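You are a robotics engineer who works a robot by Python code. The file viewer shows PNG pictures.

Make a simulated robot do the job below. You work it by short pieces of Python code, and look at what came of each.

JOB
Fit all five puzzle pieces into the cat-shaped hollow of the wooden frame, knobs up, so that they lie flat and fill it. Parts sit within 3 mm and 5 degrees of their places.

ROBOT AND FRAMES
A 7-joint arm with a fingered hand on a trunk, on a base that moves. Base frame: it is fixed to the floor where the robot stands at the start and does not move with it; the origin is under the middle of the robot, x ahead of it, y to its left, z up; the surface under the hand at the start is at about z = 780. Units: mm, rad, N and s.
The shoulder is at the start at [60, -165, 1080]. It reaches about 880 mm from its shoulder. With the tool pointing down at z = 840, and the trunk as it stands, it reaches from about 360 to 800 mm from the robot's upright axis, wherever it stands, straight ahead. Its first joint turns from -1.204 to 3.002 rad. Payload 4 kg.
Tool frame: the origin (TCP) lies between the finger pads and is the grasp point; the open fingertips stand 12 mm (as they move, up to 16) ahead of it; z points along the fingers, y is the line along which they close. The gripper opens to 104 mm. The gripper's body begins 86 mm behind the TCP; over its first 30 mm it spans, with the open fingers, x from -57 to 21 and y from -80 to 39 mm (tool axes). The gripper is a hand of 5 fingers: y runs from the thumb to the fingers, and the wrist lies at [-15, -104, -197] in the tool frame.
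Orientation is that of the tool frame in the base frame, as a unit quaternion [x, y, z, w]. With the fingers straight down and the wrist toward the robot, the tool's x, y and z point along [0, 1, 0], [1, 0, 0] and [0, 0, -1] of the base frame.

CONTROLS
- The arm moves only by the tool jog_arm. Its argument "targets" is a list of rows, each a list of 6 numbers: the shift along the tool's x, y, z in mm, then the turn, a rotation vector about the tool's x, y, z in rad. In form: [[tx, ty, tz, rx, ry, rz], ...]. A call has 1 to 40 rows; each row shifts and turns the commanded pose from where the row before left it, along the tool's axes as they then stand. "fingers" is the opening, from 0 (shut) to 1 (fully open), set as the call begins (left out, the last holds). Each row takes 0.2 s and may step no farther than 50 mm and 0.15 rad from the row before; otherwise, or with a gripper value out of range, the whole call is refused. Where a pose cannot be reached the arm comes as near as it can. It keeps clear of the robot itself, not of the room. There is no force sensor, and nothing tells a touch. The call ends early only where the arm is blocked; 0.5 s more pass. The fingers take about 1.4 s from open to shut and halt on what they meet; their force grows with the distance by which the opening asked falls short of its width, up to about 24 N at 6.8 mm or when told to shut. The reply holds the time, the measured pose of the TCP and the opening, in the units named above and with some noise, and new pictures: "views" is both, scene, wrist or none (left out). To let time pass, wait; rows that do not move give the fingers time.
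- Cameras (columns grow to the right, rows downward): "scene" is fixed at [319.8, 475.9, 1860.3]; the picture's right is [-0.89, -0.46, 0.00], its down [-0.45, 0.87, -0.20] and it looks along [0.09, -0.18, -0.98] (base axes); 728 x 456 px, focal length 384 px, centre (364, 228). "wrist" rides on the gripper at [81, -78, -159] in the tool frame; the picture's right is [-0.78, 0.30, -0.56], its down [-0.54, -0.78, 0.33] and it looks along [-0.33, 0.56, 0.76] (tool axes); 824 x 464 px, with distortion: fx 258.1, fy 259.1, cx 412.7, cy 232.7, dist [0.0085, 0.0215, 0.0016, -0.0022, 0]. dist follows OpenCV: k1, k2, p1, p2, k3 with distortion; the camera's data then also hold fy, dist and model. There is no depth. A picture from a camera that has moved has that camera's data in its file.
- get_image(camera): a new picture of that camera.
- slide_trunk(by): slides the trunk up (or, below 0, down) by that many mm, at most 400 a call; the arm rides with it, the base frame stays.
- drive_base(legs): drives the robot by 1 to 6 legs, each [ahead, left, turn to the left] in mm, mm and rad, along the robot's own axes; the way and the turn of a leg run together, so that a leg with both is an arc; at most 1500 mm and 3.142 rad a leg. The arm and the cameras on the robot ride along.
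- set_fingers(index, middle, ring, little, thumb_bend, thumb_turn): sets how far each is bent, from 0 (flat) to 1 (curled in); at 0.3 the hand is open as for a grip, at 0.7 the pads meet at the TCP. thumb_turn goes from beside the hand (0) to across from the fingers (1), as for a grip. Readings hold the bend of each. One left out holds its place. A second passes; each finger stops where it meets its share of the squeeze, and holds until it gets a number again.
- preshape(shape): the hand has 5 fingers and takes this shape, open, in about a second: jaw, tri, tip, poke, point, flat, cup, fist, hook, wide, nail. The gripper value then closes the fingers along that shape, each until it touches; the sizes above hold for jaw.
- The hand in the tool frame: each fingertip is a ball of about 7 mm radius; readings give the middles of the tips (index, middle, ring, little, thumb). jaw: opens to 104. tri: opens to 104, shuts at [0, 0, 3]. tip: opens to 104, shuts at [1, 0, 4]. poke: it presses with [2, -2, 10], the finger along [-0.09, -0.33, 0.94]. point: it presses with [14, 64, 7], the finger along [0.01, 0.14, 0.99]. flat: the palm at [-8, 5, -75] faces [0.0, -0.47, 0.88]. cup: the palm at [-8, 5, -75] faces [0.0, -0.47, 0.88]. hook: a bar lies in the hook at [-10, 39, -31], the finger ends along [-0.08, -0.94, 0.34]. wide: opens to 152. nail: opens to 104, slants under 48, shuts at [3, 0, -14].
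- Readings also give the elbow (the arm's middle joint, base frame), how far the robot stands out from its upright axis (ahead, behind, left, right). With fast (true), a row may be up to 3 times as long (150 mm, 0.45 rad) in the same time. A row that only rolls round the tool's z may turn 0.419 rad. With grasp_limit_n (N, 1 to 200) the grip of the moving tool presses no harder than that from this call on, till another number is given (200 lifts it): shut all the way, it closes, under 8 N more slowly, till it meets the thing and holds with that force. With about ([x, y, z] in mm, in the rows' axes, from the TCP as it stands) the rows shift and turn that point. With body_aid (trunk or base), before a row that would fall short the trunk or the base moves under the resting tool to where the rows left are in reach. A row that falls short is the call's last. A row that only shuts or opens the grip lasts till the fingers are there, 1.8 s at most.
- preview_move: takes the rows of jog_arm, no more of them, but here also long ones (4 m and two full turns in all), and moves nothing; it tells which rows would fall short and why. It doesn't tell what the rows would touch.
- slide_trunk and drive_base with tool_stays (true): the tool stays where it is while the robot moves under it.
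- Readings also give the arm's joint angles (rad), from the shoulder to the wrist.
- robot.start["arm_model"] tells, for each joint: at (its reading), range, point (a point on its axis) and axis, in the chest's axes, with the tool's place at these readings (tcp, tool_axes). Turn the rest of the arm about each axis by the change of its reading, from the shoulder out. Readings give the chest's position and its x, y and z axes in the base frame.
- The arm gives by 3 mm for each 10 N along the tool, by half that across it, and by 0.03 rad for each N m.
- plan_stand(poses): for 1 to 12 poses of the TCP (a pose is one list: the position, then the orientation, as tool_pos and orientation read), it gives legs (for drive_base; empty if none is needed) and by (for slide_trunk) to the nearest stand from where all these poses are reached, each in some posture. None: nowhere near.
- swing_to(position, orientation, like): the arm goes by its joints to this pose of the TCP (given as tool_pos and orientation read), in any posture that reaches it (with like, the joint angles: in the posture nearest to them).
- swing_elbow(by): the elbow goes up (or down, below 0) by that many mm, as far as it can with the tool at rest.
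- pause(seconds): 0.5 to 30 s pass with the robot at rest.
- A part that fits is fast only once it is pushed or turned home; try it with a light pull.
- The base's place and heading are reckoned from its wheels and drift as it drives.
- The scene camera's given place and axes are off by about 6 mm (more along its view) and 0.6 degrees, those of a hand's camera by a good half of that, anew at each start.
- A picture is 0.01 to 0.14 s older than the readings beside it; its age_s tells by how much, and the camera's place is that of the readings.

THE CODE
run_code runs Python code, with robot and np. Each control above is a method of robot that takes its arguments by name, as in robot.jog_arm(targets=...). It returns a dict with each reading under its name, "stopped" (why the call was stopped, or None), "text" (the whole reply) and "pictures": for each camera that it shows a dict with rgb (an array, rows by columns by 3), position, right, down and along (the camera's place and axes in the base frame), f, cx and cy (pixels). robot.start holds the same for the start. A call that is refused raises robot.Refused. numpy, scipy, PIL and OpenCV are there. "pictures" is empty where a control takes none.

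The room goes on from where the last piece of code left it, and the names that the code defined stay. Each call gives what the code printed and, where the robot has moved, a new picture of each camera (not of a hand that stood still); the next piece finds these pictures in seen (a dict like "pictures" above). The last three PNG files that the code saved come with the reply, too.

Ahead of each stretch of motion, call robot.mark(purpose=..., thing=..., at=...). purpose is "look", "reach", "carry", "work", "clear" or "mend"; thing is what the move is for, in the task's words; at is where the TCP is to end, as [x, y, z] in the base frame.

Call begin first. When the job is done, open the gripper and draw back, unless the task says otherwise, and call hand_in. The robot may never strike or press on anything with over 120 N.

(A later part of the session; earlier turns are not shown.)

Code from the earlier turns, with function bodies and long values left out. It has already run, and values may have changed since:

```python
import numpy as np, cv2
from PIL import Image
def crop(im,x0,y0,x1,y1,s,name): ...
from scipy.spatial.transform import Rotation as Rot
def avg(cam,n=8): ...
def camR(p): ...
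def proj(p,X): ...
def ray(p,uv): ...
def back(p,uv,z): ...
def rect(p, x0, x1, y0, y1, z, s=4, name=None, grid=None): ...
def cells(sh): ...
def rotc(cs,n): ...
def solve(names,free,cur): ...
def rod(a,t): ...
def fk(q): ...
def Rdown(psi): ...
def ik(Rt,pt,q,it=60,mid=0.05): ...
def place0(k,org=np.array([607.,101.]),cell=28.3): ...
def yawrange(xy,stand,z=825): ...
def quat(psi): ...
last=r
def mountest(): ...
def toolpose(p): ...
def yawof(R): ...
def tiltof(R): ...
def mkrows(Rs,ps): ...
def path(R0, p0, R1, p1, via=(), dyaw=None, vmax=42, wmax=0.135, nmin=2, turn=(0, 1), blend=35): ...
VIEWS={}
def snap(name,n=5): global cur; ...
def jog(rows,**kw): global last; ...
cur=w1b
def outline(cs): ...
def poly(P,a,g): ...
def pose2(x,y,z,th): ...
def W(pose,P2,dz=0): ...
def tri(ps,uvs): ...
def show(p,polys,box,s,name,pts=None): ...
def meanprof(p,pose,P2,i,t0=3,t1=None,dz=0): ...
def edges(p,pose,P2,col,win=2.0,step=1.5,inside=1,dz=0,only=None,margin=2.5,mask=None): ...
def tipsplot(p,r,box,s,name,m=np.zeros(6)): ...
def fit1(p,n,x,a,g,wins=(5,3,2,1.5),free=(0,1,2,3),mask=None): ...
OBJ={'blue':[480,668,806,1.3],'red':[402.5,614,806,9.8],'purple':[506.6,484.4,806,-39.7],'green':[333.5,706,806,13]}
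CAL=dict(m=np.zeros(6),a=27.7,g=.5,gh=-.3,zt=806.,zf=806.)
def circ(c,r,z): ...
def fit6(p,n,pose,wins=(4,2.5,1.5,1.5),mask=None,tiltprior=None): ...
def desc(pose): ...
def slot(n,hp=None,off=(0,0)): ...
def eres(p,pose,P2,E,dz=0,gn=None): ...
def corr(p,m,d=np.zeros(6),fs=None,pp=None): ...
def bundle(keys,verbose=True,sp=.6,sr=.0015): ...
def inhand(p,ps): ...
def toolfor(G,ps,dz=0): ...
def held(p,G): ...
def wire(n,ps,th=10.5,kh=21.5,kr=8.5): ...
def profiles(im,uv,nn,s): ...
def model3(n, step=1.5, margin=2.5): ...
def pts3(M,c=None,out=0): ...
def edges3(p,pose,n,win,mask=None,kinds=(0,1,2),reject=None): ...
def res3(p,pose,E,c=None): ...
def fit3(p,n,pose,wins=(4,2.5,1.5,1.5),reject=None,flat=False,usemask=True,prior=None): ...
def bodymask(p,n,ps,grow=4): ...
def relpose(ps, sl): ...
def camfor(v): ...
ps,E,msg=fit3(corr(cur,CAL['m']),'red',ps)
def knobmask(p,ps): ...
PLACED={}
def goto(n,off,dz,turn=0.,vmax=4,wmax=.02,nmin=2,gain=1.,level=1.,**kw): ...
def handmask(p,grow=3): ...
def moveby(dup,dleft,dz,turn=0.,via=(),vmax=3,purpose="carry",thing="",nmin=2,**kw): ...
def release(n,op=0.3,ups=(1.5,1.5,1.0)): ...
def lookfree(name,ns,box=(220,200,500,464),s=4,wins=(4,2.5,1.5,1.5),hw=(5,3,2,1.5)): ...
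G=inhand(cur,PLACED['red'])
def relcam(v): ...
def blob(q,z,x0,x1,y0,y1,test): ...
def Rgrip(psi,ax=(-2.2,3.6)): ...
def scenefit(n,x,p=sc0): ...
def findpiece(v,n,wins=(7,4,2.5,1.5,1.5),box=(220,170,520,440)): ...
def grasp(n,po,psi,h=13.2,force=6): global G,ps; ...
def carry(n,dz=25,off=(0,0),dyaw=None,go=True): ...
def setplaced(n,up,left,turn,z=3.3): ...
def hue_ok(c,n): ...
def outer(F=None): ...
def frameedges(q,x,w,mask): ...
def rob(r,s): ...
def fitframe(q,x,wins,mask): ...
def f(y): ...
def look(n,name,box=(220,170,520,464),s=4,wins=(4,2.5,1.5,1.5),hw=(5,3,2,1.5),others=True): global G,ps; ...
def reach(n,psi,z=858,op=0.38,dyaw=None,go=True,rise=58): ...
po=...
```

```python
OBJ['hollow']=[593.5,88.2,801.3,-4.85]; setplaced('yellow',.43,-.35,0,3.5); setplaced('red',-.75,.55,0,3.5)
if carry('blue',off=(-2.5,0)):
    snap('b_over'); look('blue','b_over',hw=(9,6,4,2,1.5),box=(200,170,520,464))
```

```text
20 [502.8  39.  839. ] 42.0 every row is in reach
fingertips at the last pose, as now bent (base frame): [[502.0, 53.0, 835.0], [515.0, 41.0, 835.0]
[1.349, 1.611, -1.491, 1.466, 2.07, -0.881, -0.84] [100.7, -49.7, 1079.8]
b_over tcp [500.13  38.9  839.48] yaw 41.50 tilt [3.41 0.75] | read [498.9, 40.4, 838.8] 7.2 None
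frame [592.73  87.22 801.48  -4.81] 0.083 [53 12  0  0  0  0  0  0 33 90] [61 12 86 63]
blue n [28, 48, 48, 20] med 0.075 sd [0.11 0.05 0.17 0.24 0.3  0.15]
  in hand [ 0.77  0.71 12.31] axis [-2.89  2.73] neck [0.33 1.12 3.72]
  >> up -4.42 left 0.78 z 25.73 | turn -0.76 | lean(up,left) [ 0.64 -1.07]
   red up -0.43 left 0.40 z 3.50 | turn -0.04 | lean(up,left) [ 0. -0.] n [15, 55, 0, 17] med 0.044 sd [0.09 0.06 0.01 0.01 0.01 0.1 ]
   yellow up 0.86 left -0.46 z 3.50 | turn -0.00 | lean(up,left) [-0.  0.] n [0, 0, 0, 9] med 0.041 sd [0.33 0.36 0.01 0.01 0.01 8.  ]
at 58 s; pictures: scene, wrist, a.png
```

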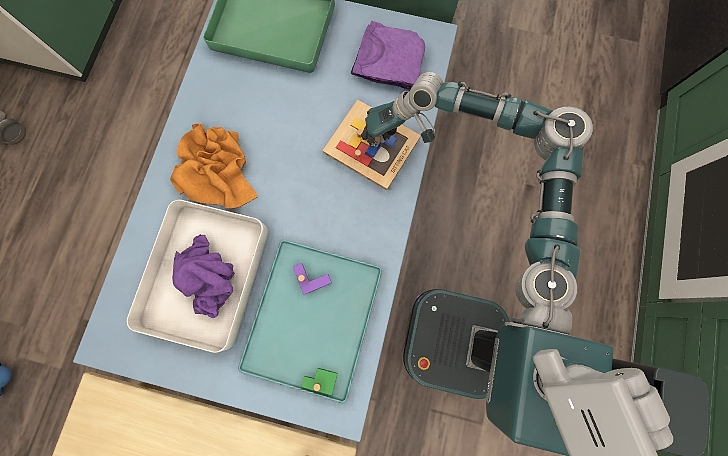

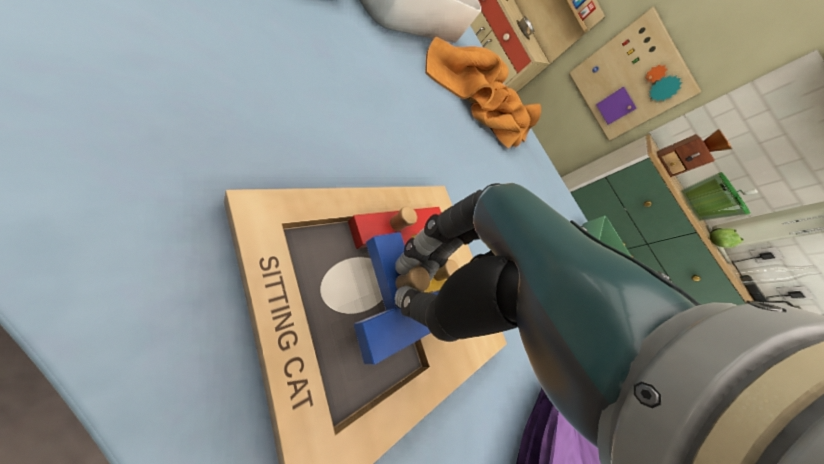

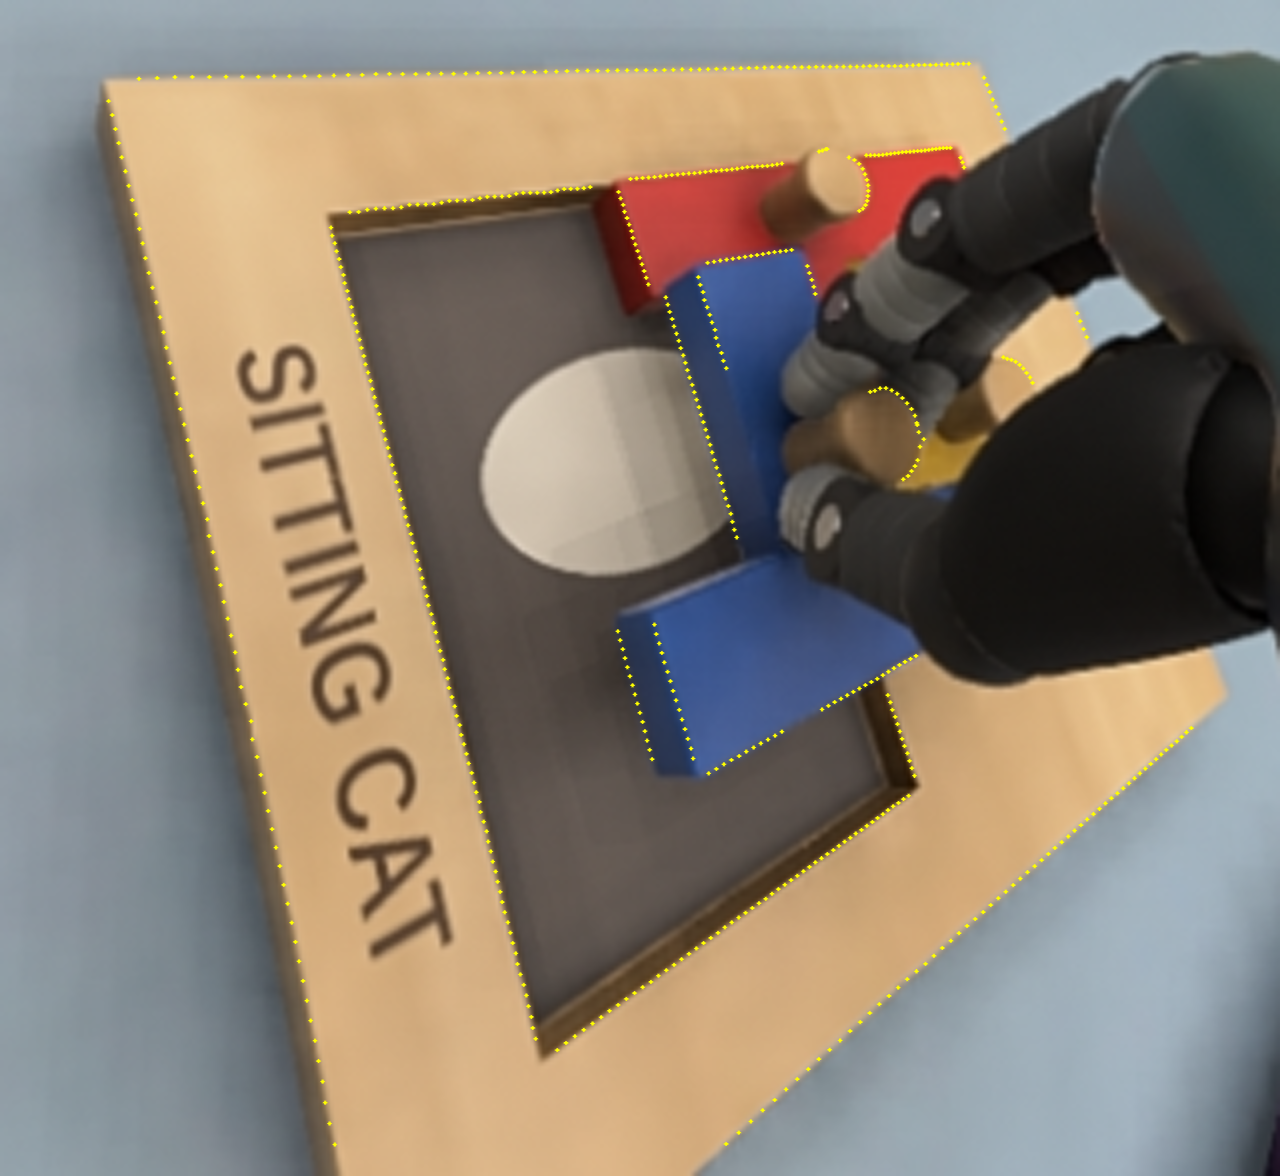

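```python
def goto(n,off,dz,turn=0.,vmax=4,wmax=.02,nmin=2,first=None,**kw):
    sl=slot(n,off=off); Rs=rod([0,0,1],np.radians(turn))@sl[0]
    R1,p1=toolfor(G,(Rs,sl[1]),dz); R0,p0=toolpose(cur)
    robot.mark(purpose="carry",thing=n+" puzzle piece",at=[float(v) for v in p1.round(1)])
    print('shift',(p1-p0).round(2),'turn',np.degrees(Rot.from_matrix(R1@R0.T).as_rotvec()).round(2))
    via=[] if first is None else [np.r_[p1[:2],p0[2]+(p1[2]-p0[2])*first]]
    jog(path(R0,p0,R1,p1,vmax=vmax,wmax=wmax,nmin=nmin,via=via,blend=2,turn=(0,.6 if via else 1)),**kw)
goto('blue',(-2.5,-0.3),14.2,first=.45)
snap('b_low'); look('blue','b_low',box=(200,170,520,464))
```

```text
shift [  1.72  -1.01 -11.52] turn [-1.11 -0.56  0.76]
b_low tcp [500.49  37.88 828.1 ] yaw 42.66 tilt [ 3.64 -0.16] | read [502.2, 38.1, 827.3] 7.2 None
frame [591.82  86.81 801.38  -4.87] 0.072 [53 14  0  0  0  0  0  0 33 90] [65 11 86 62]
blue n [28, 48, 48, 19] med 0.072 sd [0.11 0.05 0.17 0.23 0.29 0.15]
  in hand [ 0.8   0.67 12.22] axis [-2.85  2.93] neck [0.38 1.11 3.72]
  >> up -3.07 left -0.01 z 14.51 | turn 0.17 | lean(up,left) [0.44 0.09]
   red up -0.42 left 0.38 z 3.50 | turn -0.07 | lean(up,left) [0. 0.] n [15, 52, 0, 19] med 0.070 sd [0.1  0.06 0.01 0.01 0.01 0.1 ]
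   yellow up 0.59 left -0.27 z 3.50 | turn -0.00 | lean(up,left) [-0.  0.] n [0, 0, 0, 12] med 0.058 sd [0.34 0.25 0.01 0.01 0.01 8.  ]
at 60 s; pictures: scene, wrist, a.png
```

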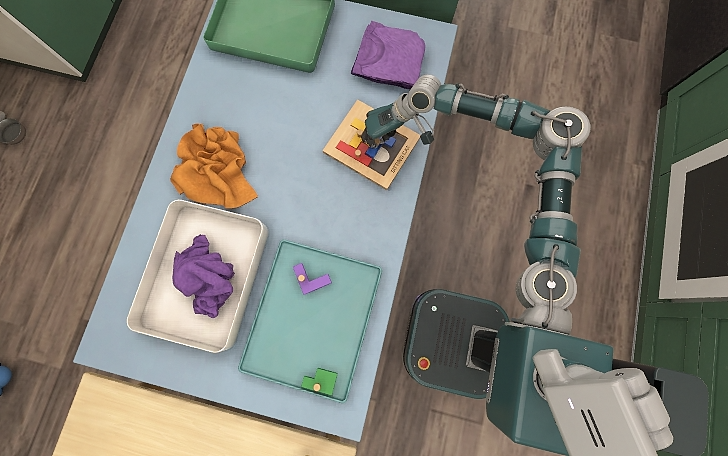

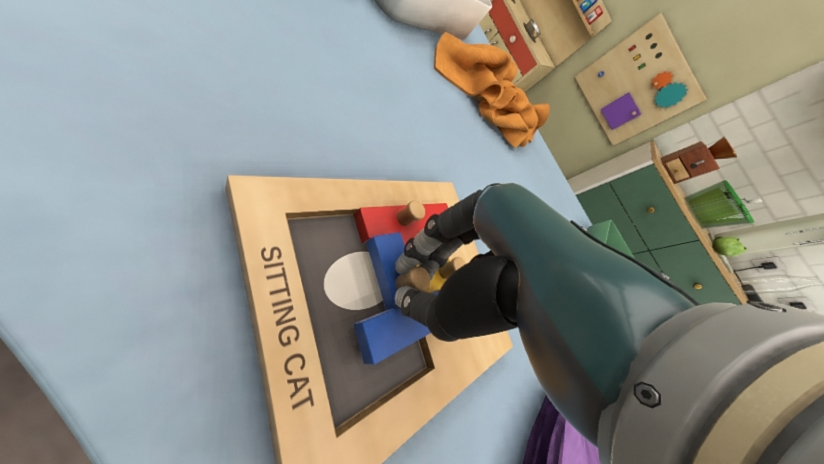

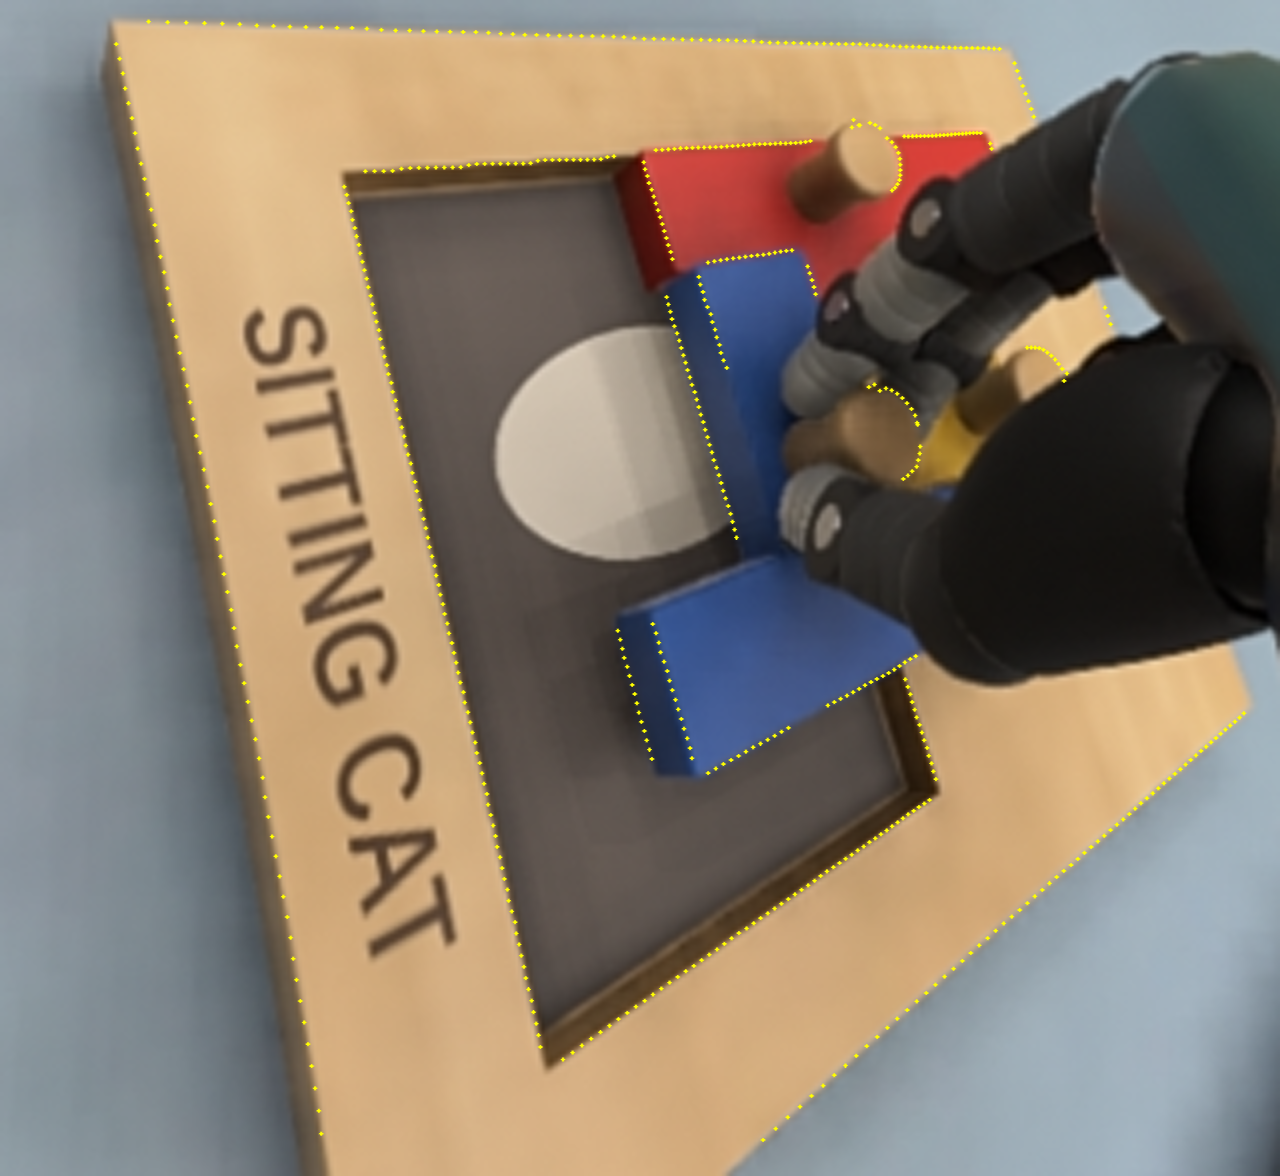

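```python
moveby(0.5,0.4,-8.8,turn=-0.1,via=[(0.1,0.4,-1.2)],thing="blue puzzle piece",vmax=2.5)
snap('b_in'); look('blue','b_in',box=(200,150,520,464))
```

```text
b_in tcp [504.28  39.84 819.54] yaw 42.71 tilt [ 3.71 -0.1 ] | read [504.0, 40.0, 820.2] 7.2 None
frame [594.2   88.54 801.61  -4.82] 0.082 [53 15  0  0  0  0  0  0 34 90] [63 12 86 61]
blue n [33, 49, 48, 19] med 0.075 sd [0.12 0.06 0.19 0.27 0.29 0.16]
  in hand [ 1.04  0.64 11.58] axis [-2.41  2.56] neck [0.71 0.99 3.71]
  >> up -1.97 left 0.56 z 6.35 | turn -0.12 | lean(up,left) [-0.2   0.04]
   red up -0.32 left 0.40 z 3.50 | turn 0.02 | lean(up,left) [-0.  0.] n [15, 51, 0, 15] med 0.053 sd [0.09 0.06 0.01 0.01 0.01 0.1 ]
   yellow up 0.60 left -0.32 z 3.50 | turn -3.83 | lean(up,left) [-0. -0.] n [0, 1, 0, 8] med 0.053 sd [0.41 0.27 0.01 0.01 0.01 3.  ]
at 61 s; pictures: scene, wrist, a.png
```

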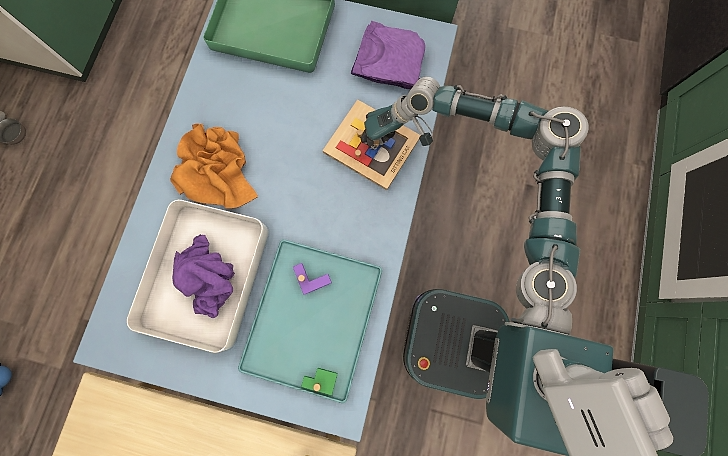

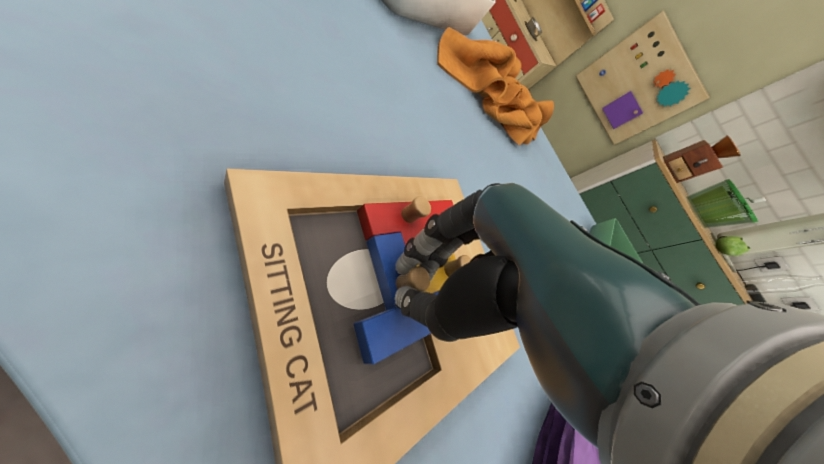

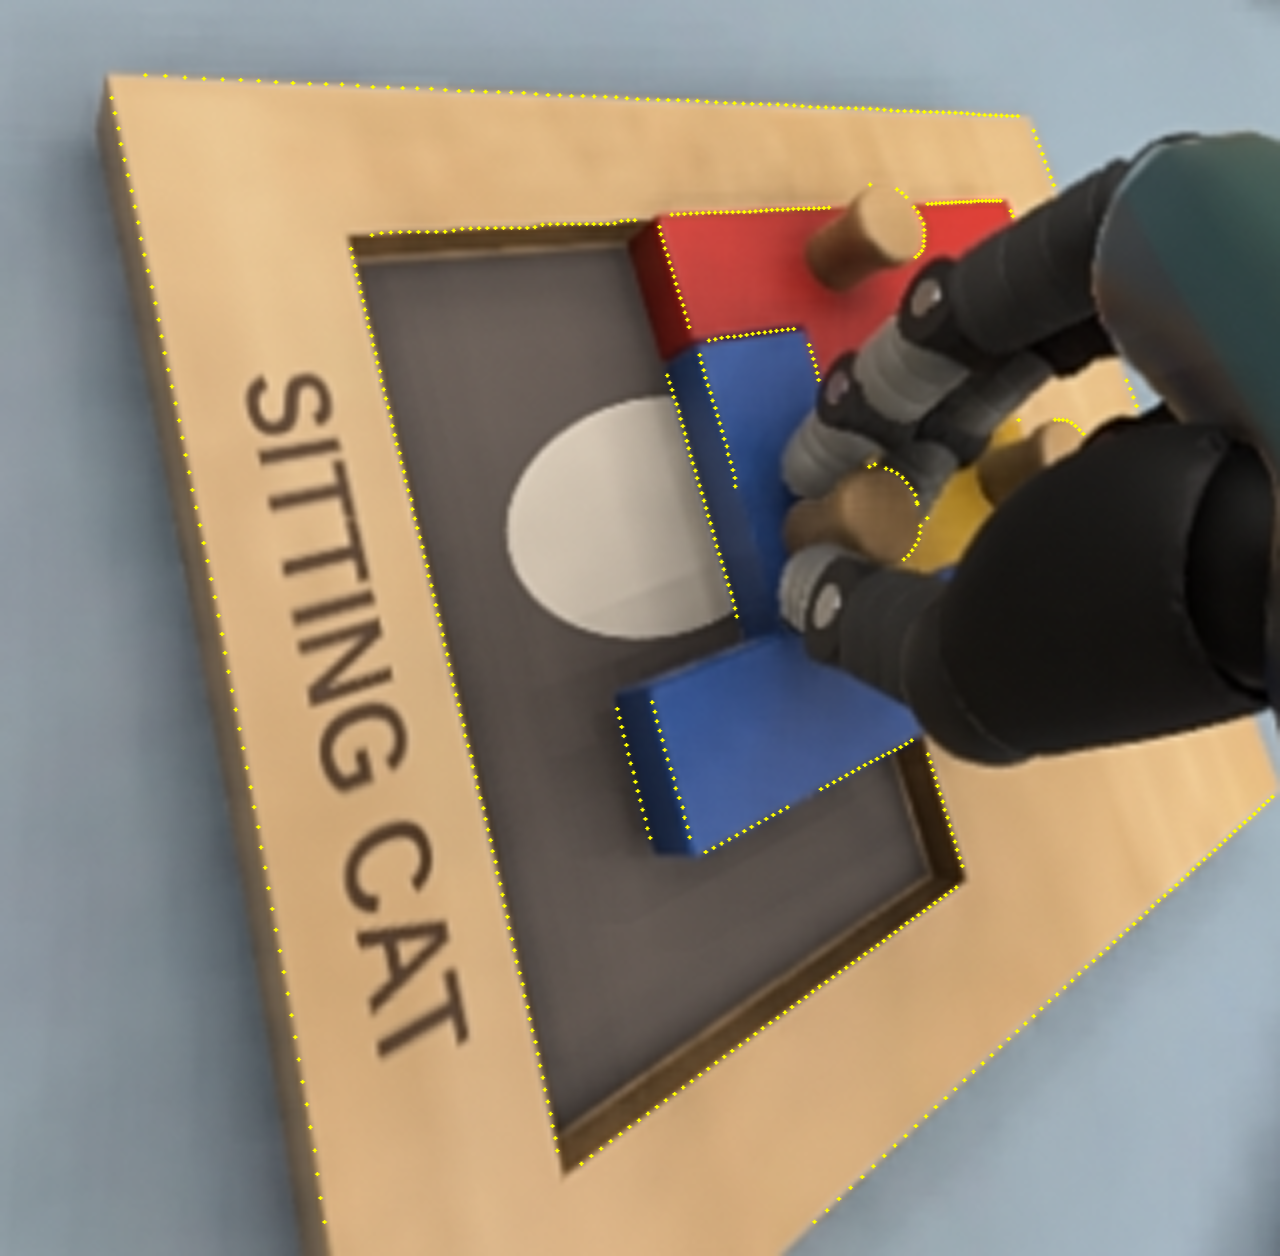

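```python
moveby(3.4,-0.35,-2.7,turn=0.1,via=[(3.2,-0.35,-1.3)],thing="blue puzzle piece",vmax=1.5)
snap('b_seat'); look('blue','b_seat',box=(200,150,520,464))
```

```text
b_seat tcp [506.31  38.56 817.51] yaw 42.79 tilt [ 3.65 -0.19] | read [506.7, 37.9, 816.2] 7.2 None
frame [593.13  88.13 801.9   -4.74] 0.074 [53 16  0  0  0  0  0  0 34 90] [62 11 86 60]
blue n [30, 48, 48, 18] med 0.113 sd [0.15 0.08 0.25 0.35 0.3  0.2 ]
  in hand [ 1.44  0.52 10.98] axis [-2.72  2.35] neck [1.1  0.82 3.71]
  >> up 0.71 left 0.24 z 4.61 | turn 0.35 | lean(up,left) [-0.05 -0.22]
   red up 0.64 left 0.14 z 3.50 | turn 0.19 | lean(up,left) [0. 0.] n [16, 52, 0, 16] med 0.074 sd [0.09 0.06 0.01 0.01 0.01 0.1 ]
   yellow up 0.41 left -0.14 z 3.50 | turn -5.33 | lean(up,left) [-0.  0.] n [0, 1, 0, 8] med 0.065 sd [0.46 0.28 0.01 0.01 0.01 3.2 ]
at 63 s; pictures: scene, wrist, a.png
```

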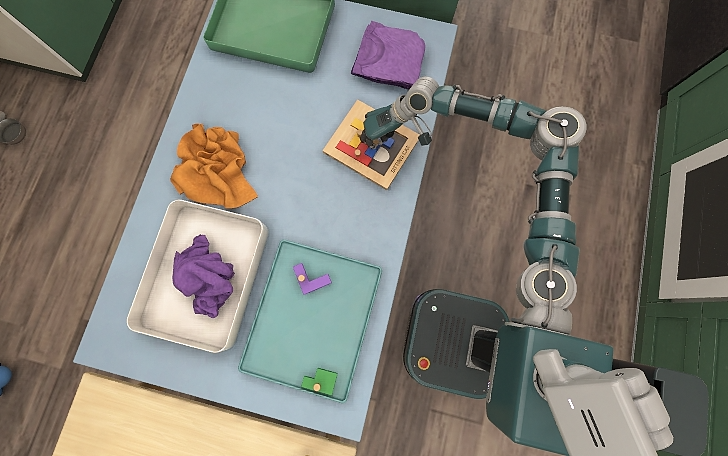

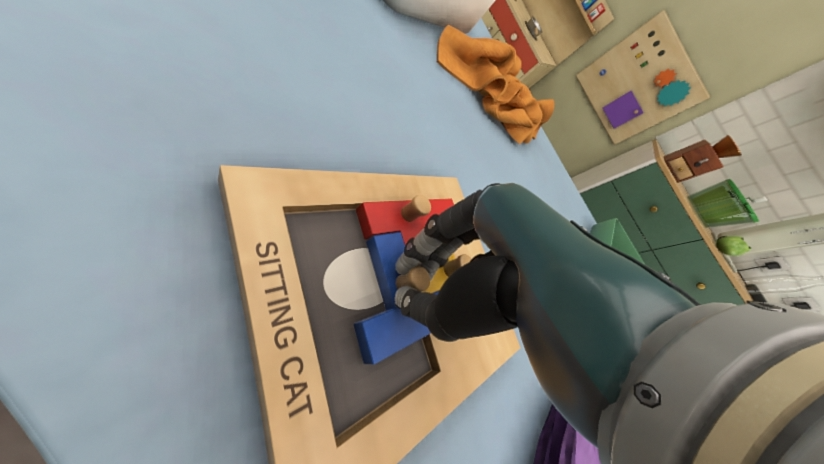

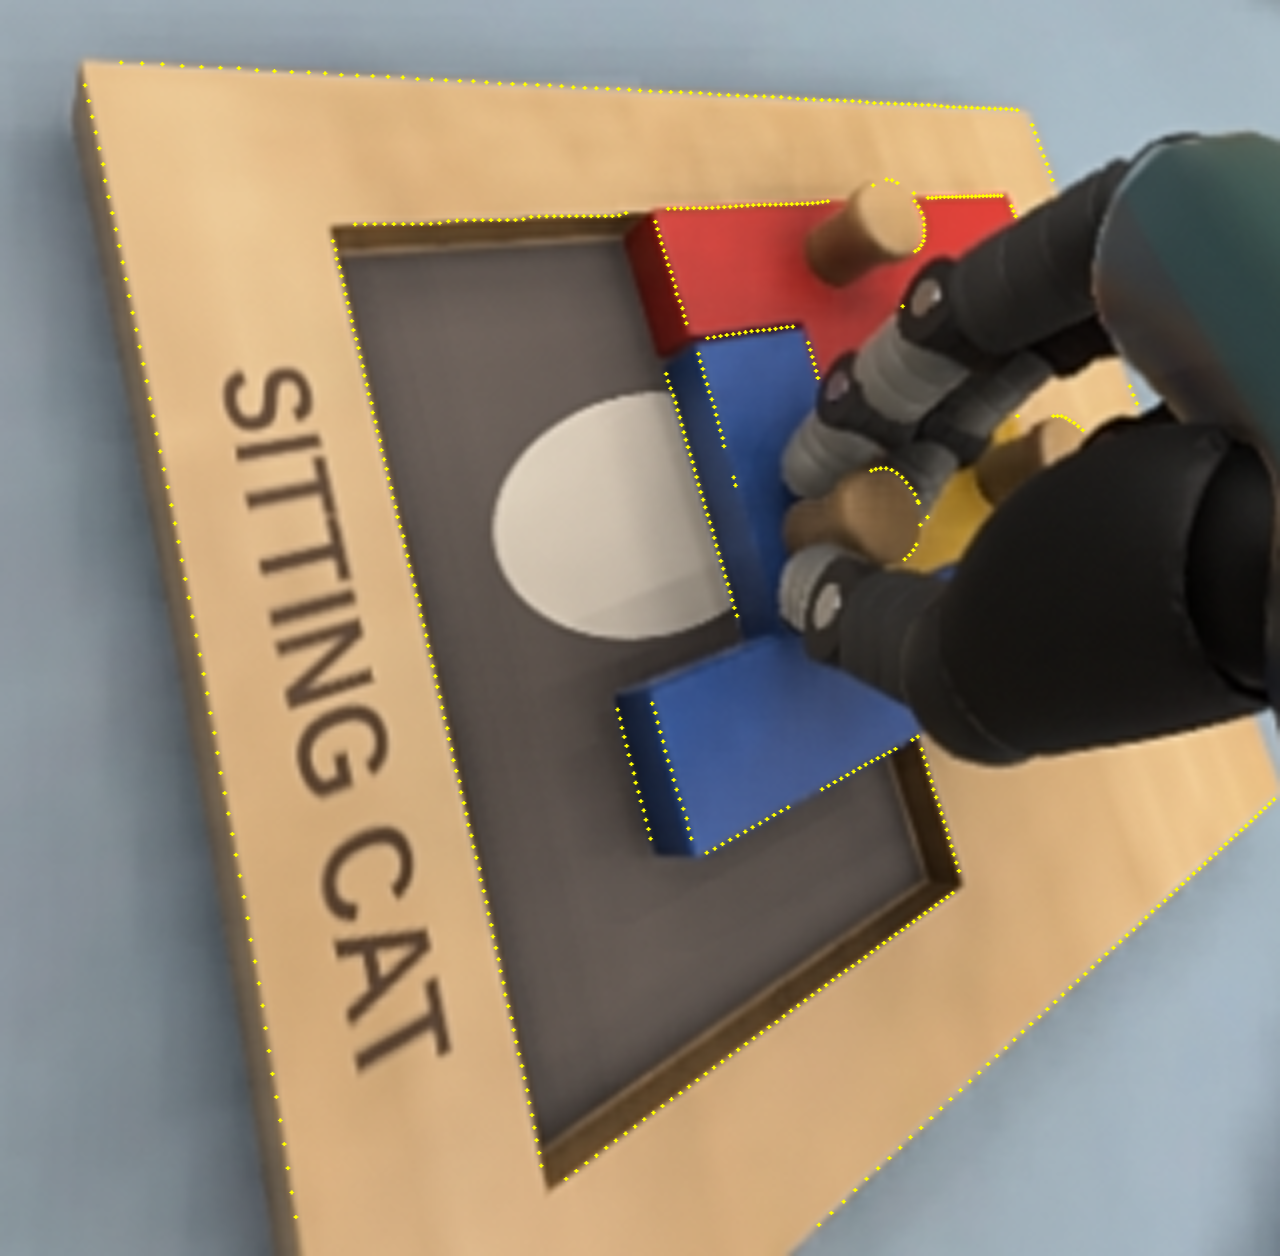

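```python
setplaced('red',.55,.2,.15,3.5); PLACED['blue']=ps
release('blue',op=0.31,ups=(0.5,1.5,2.0,3.0))
snap('b_rel'); look(None,'b_rel',others='free',box=(200,150,520,464))
q=corr(cur,CAL['m']); p2,E,msg=fit3(q,'blue',PLACED['blue']); print(relpose(p2,slot('blue')),msg)
```

```text
b_rel tcp [506.07  37.95 823.54] yaw 42.69 tilt [ 3.71 -0.15] | read [507.6, 38.4, 822.9] 31.0 None
frame [593.3   87.84 801.72  -4.85] 0.076 [53  8  0  0  0  0  0  0 35 90] [63 11 86 61]
   red up 1.41 left 0.44 z 3.19 | turn -0.08 | lean(up,left) [-1.19  1.21] n [36, 48, 0, 21] med 0.081 sd [0.62 0.14 0.46 0.36 0.89 0.34]
   yellow up 0.38 left -0.65 z 3.87 | turn 0.09 | lean(up,left) [0.17 0.17] n [0, 17, 0, 10] med 0.047 sd [6.07 0.9  4.78 2.07 1.51 0.79]
   blue up 1.15 left 0.32 z 3.78 | turn 1.30 | lean(up,left) [ 0.05 -1.74] n [33, 38, 0, 19] med 0.103 sd [0.21 0.07 0.28 0.39 0.37 0.26]
up 1.07 left 0.28 z 4.01 | turn 1.03 | lean(up,left) [-0.1  -1.49] n [33, 38, 48, 19] med 0.144 sd [0.16 0.07 0.26 0.39 0.29 0.23]
at 65 s; pictures: scene, wrist, a.png
```

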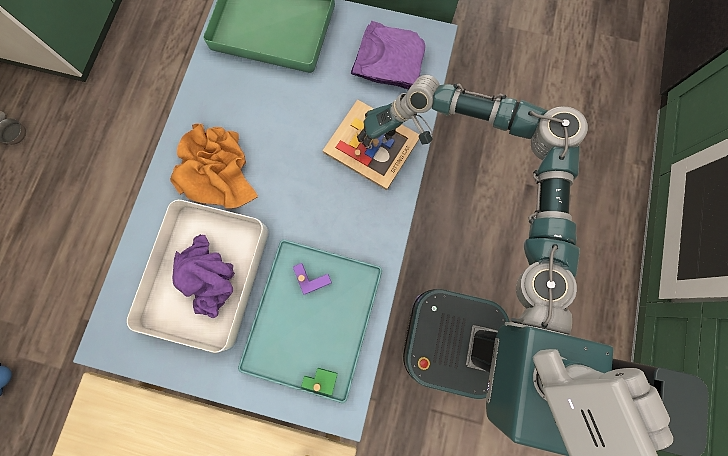

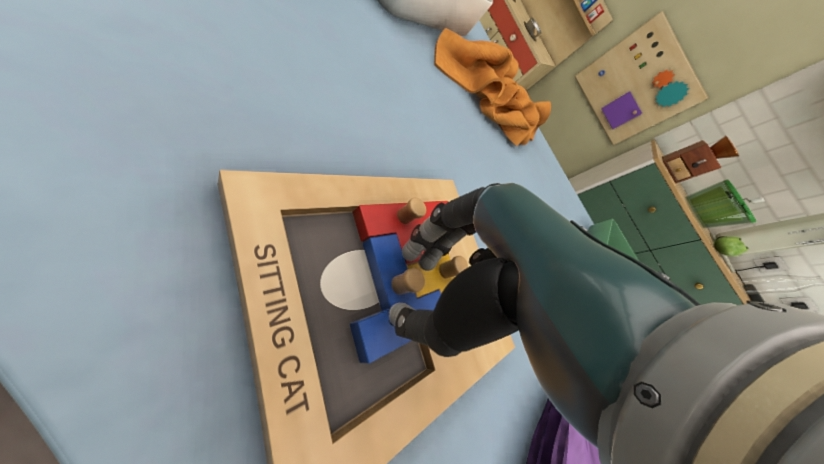

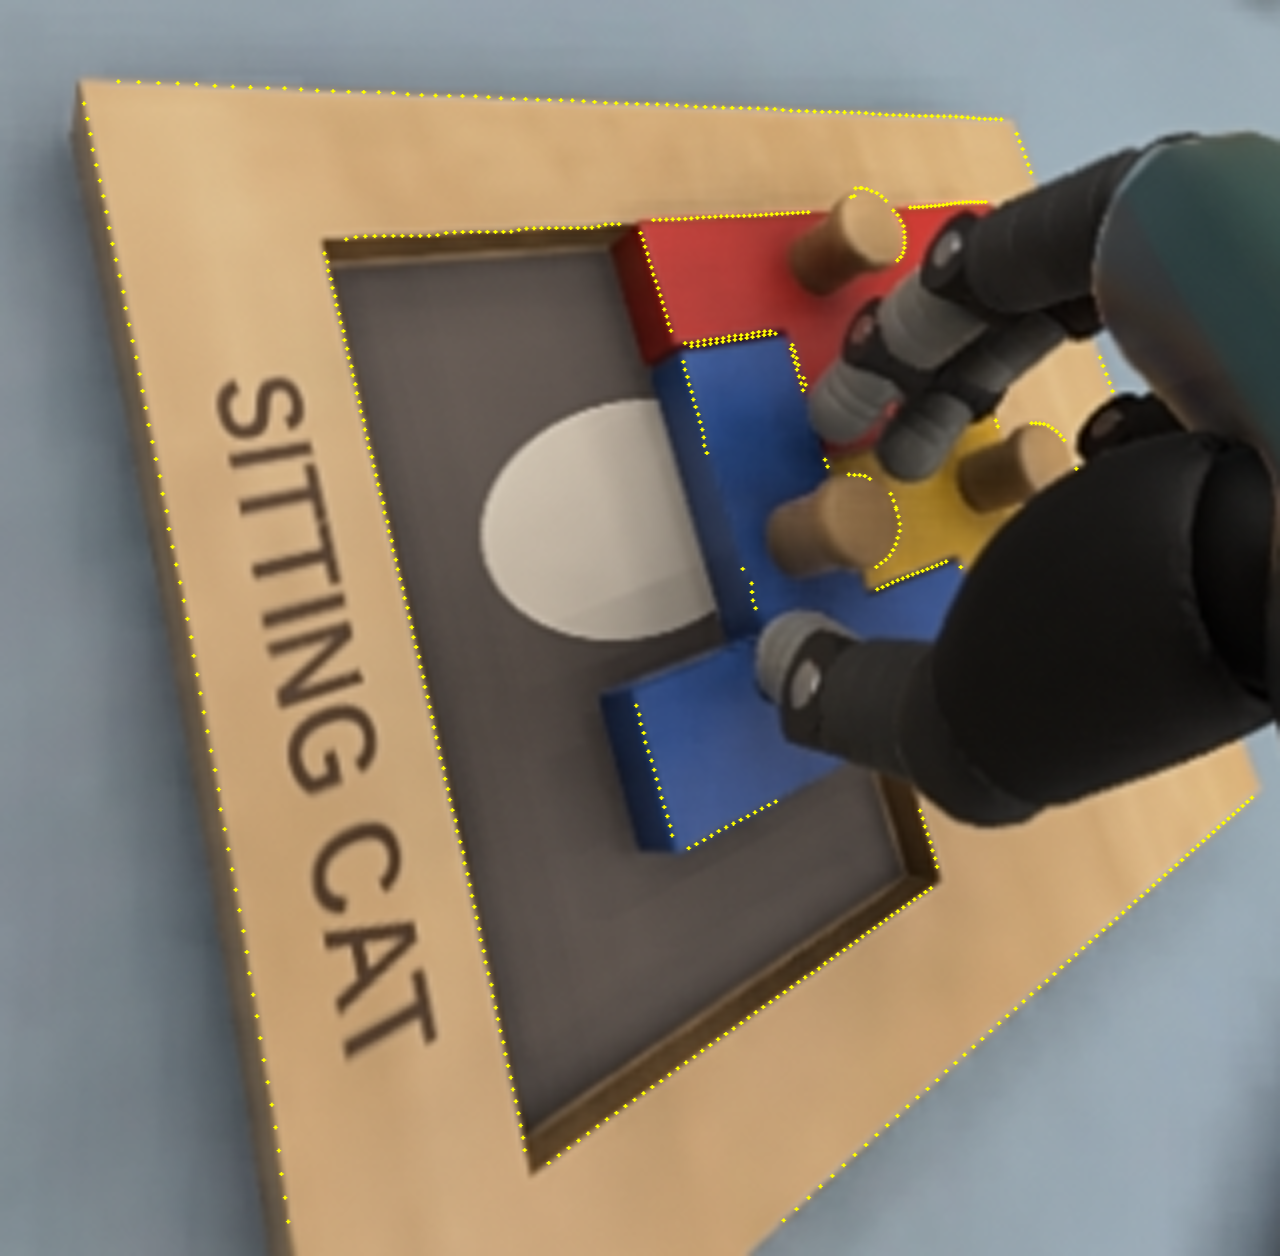

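```python
def topview(v,name='b.png',z=3.5,s=6,ns=None):
    q=corr(VIEWS[v],CAL['m']); R,t=pose2(*OBJ['hollow']); q=dict(q); q['position']=R.T@(q['position']-t)
    for k in('right','down','along'): q[k]=R.T@q[k]
    o=rect(q,-165,25,-135,25,z,s); a=CAL['a']
    for r in range(7):
        for c in range(6):
            x,y=(.5-r)*a,(.5-c)*a; u=(int(round((25-y)*s-.5)),int(round((25-x)*s-.5))); cv2.drawMarker(o,u,(255,255,255),cv2.MARKER_CROSS,14,1)
    Image.fromarray(o).save(name)
topview('b_rel')
for zz in(3.3,3.8):
    setplaced('blue',1.2,.3,.4,zz); p2,E,msg=fit3(q,'blue',PLACED['blue'],flat=True,wins=(2.5,1.5)); print(relpose(p2,slot('blue')),msg)
setplaced('blue',1.2,.3,.4,3.5); p2,E,msg=fit3(q,'blue',PLACED['blue'],flat=True,wins=(2.5,1.5))
show(q,wire('blue',p2,12),(340,220,460,375),8,'a.png',E[:,5:7])
```

```text
up 1.55 left -0.20 z 3.30 | turn 0.00 | lean(up,left) [-0. -0.] n [33, 36, 48, 19] med 0.135 sd [0.04 0.08 0.01 0.01 0.01 0.09]
up 1.24 left -0.02 z 3.80 | turn 0.11 | lean(up,left) [-0. -0.] n [33, 37, 48, 19] med 0.156 sd [0.04 0.08 0.01 0.01 0.01 0.09]
at 65 s; pictures: b.png, a.png
```

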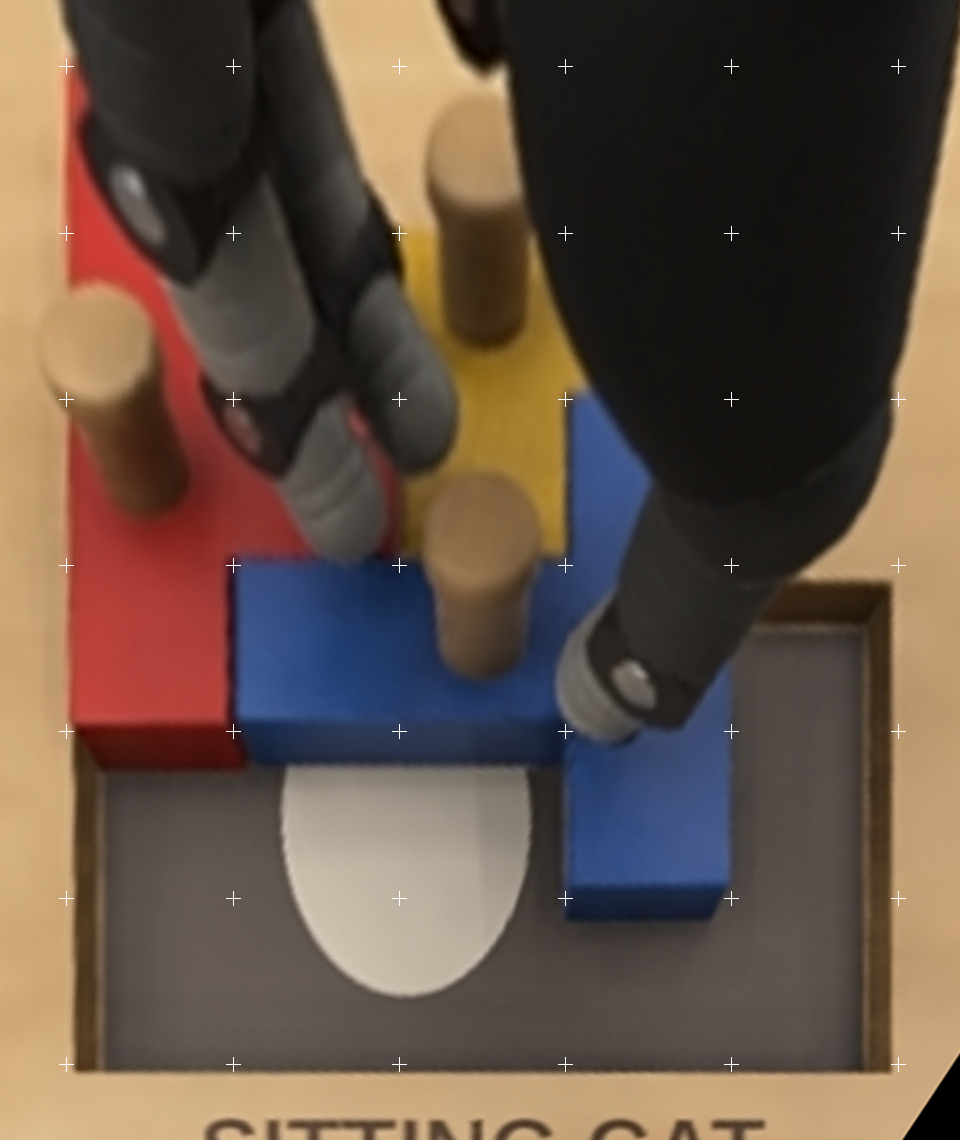

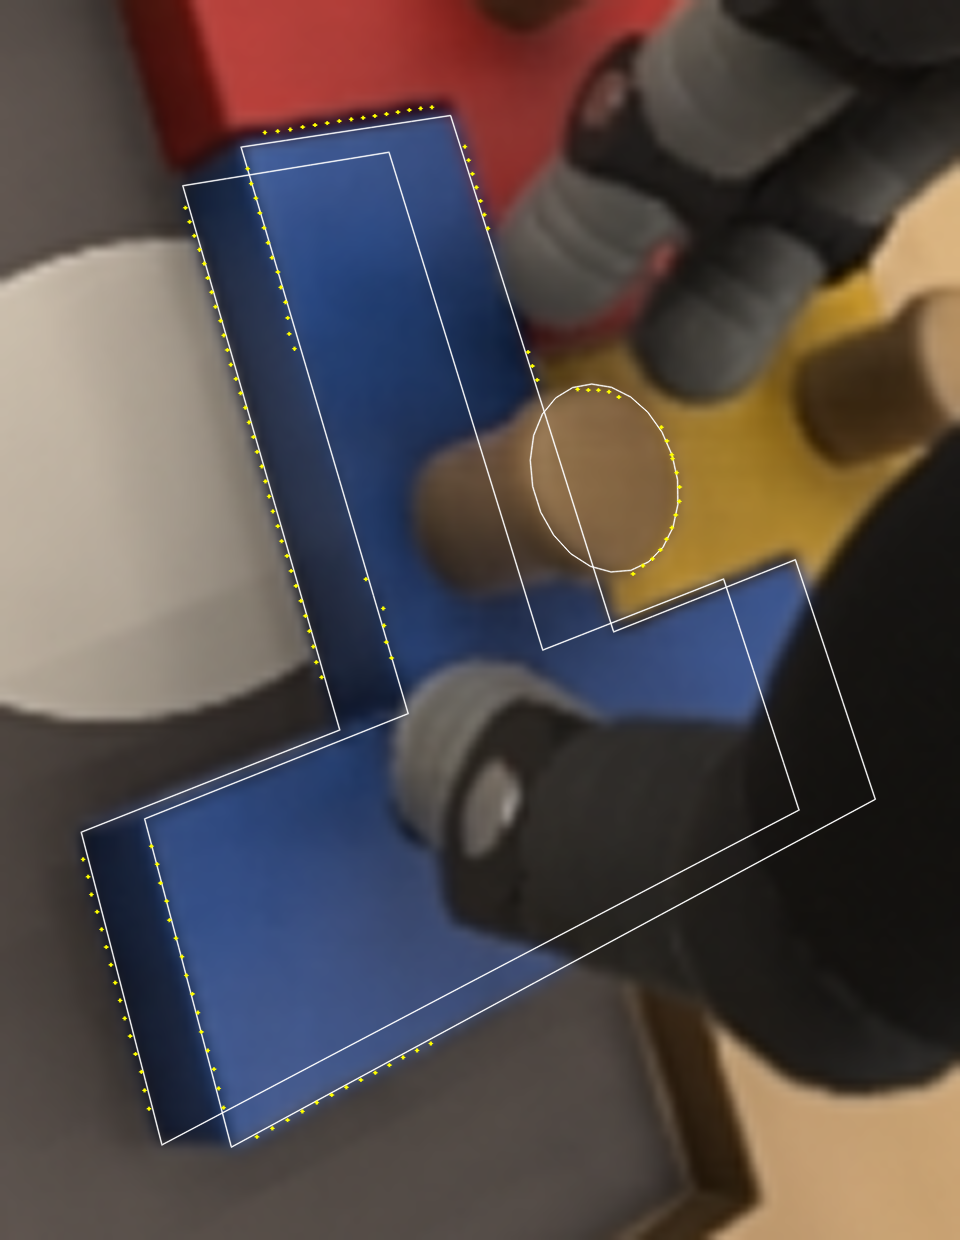

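```python
setplaced('blue',1.45,0,0.05,3.5)
R0,p0=toolpose(cur)
def chain(steps):
    R,p=R0,p0; rows=[]
    for psi,pp,dy in steps:
        R1=Rgrip(psi); rows+=path(R,p,R1,pp,dyaw=dy,vmax=260,wmax=.7,nmin=1); R,p=R1,np.array(pp,float)
    return robot.preview_move(targets=rows)['text'][:330],len(rows)
pp=OBJ['purple']; sp_=slot('purple')[1]; pg_=OBJ['green']; sg=slot('green')[1]
for a in(-25,-15,-5):
    print(a,chain([(42,p0+[0,0,60],None),(a,[pp[0],pp[1],880],None),(a,[pp[0],pp[1],815],None),(a,[pp[0],pp[1],880],None),(a+125,[sp_[0],sp_[1],884],None),(a+125,[sp_[0],sp_[1],815],None)]))
for a in(135,150):
    print('g',a,chain([(42,p0+[0,0,60],None),(a,[pg_[0],pg_[1],880],None),(a,[pg_[0],pg_[1],815],None),(a,[pg_[0],pg_[1],880],None),(a-107,[sg[0],sg[1],884],None),(a-107,[sg[0],sg[1],815],None)]))
```

```text
-25 ('every row is in reach\nfingertips at the last pose, as now bent (base frame): [[436.0, 39.0, 811.0], [452.0, 41.0, 812.0], [472.0, 11.0, 870.0], [483.0, 12.0, 877.0], [452.0, -6.0, 809.0]]', 12)
-15 ('every row is in reach\nfingertips at the last pose, as now bent (base frame): [[432.0, 36.0, 811.0], [447.0, 42.0, 812.0], [473.0, 15.0, 870.0], [483.0, 18.0, 877.0], [456.0, -5.0, 810.0]]', 12)
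-5 ('every row is in reach\nfingertips at the last pose, as now bent (base frame): [[429.0, 33.0, 811.0], [443.0, 41.0, 811.0], [473.0, 20.0, 870.0], [483.0, 24.0, 877.0], [460.0, -3.0, 809.0]]', 12)
g 135 ('every row is in reach\nfingertips at the last pose, as now bent (base frame): [[497.0, 88.0, 811.0], [504.0, 74.0, 811.0], [481.0, 45.0, 870.0], [485.0, 35.0, 876.0], [459.0, 59.0, 809.0]]', 13)
g 150 ('every row is in reach\nfingertips at the last pose, as now bent (base frame): [[492.0, 92.0, 811.0], [503.0, 80.0, 811.0], [488.0, 46.0, 870.0], [494.0, 37.0, 876.0], [463.0, 54.0, 809.0]]', 14)
at 65 s; pictures: scene, wrist
```

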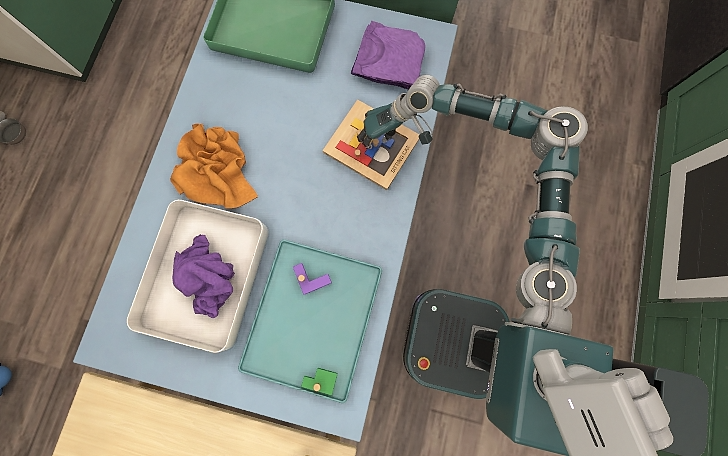

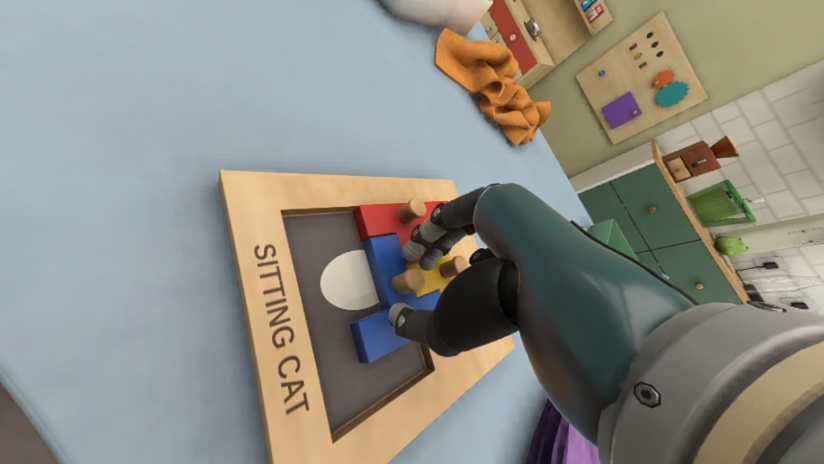

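```python
if reach('purple',-22,op=0.36):
    snap('p_hover'); po=findpiece('p_hover','purple')
```

```text
15 every row is in reach
fingertips at the last pose, as now bent (base frame): [[534.0, 484.0, 853.0], [528.0, 469.0, 853.0], [491.0, 468.0, 912.0], [485.0, 459.0, 918.0], [487.0, 494.0, 851.0]]
[1.419, 0.513, -1.459, 1.749, 0.749, -1.827, 1.726] [340.8, 209.3, 1031.0]
p_hover tcp [509.65 485.7  855.39] yaw -21.88 tilt [ 2.56 -3.37] | read [509.1, 485.4, 854.5] 35.8 None
purple at [509.12 484.67 802.41] yaw -39.83 tilt [-0.11 -0.31] n [104, 54, 66, 22] med 0.077 sd [0.05 0.12 0.24 0.2  0.15 0.09]
at 69 s; pictures: scene, wrist, a.png
```

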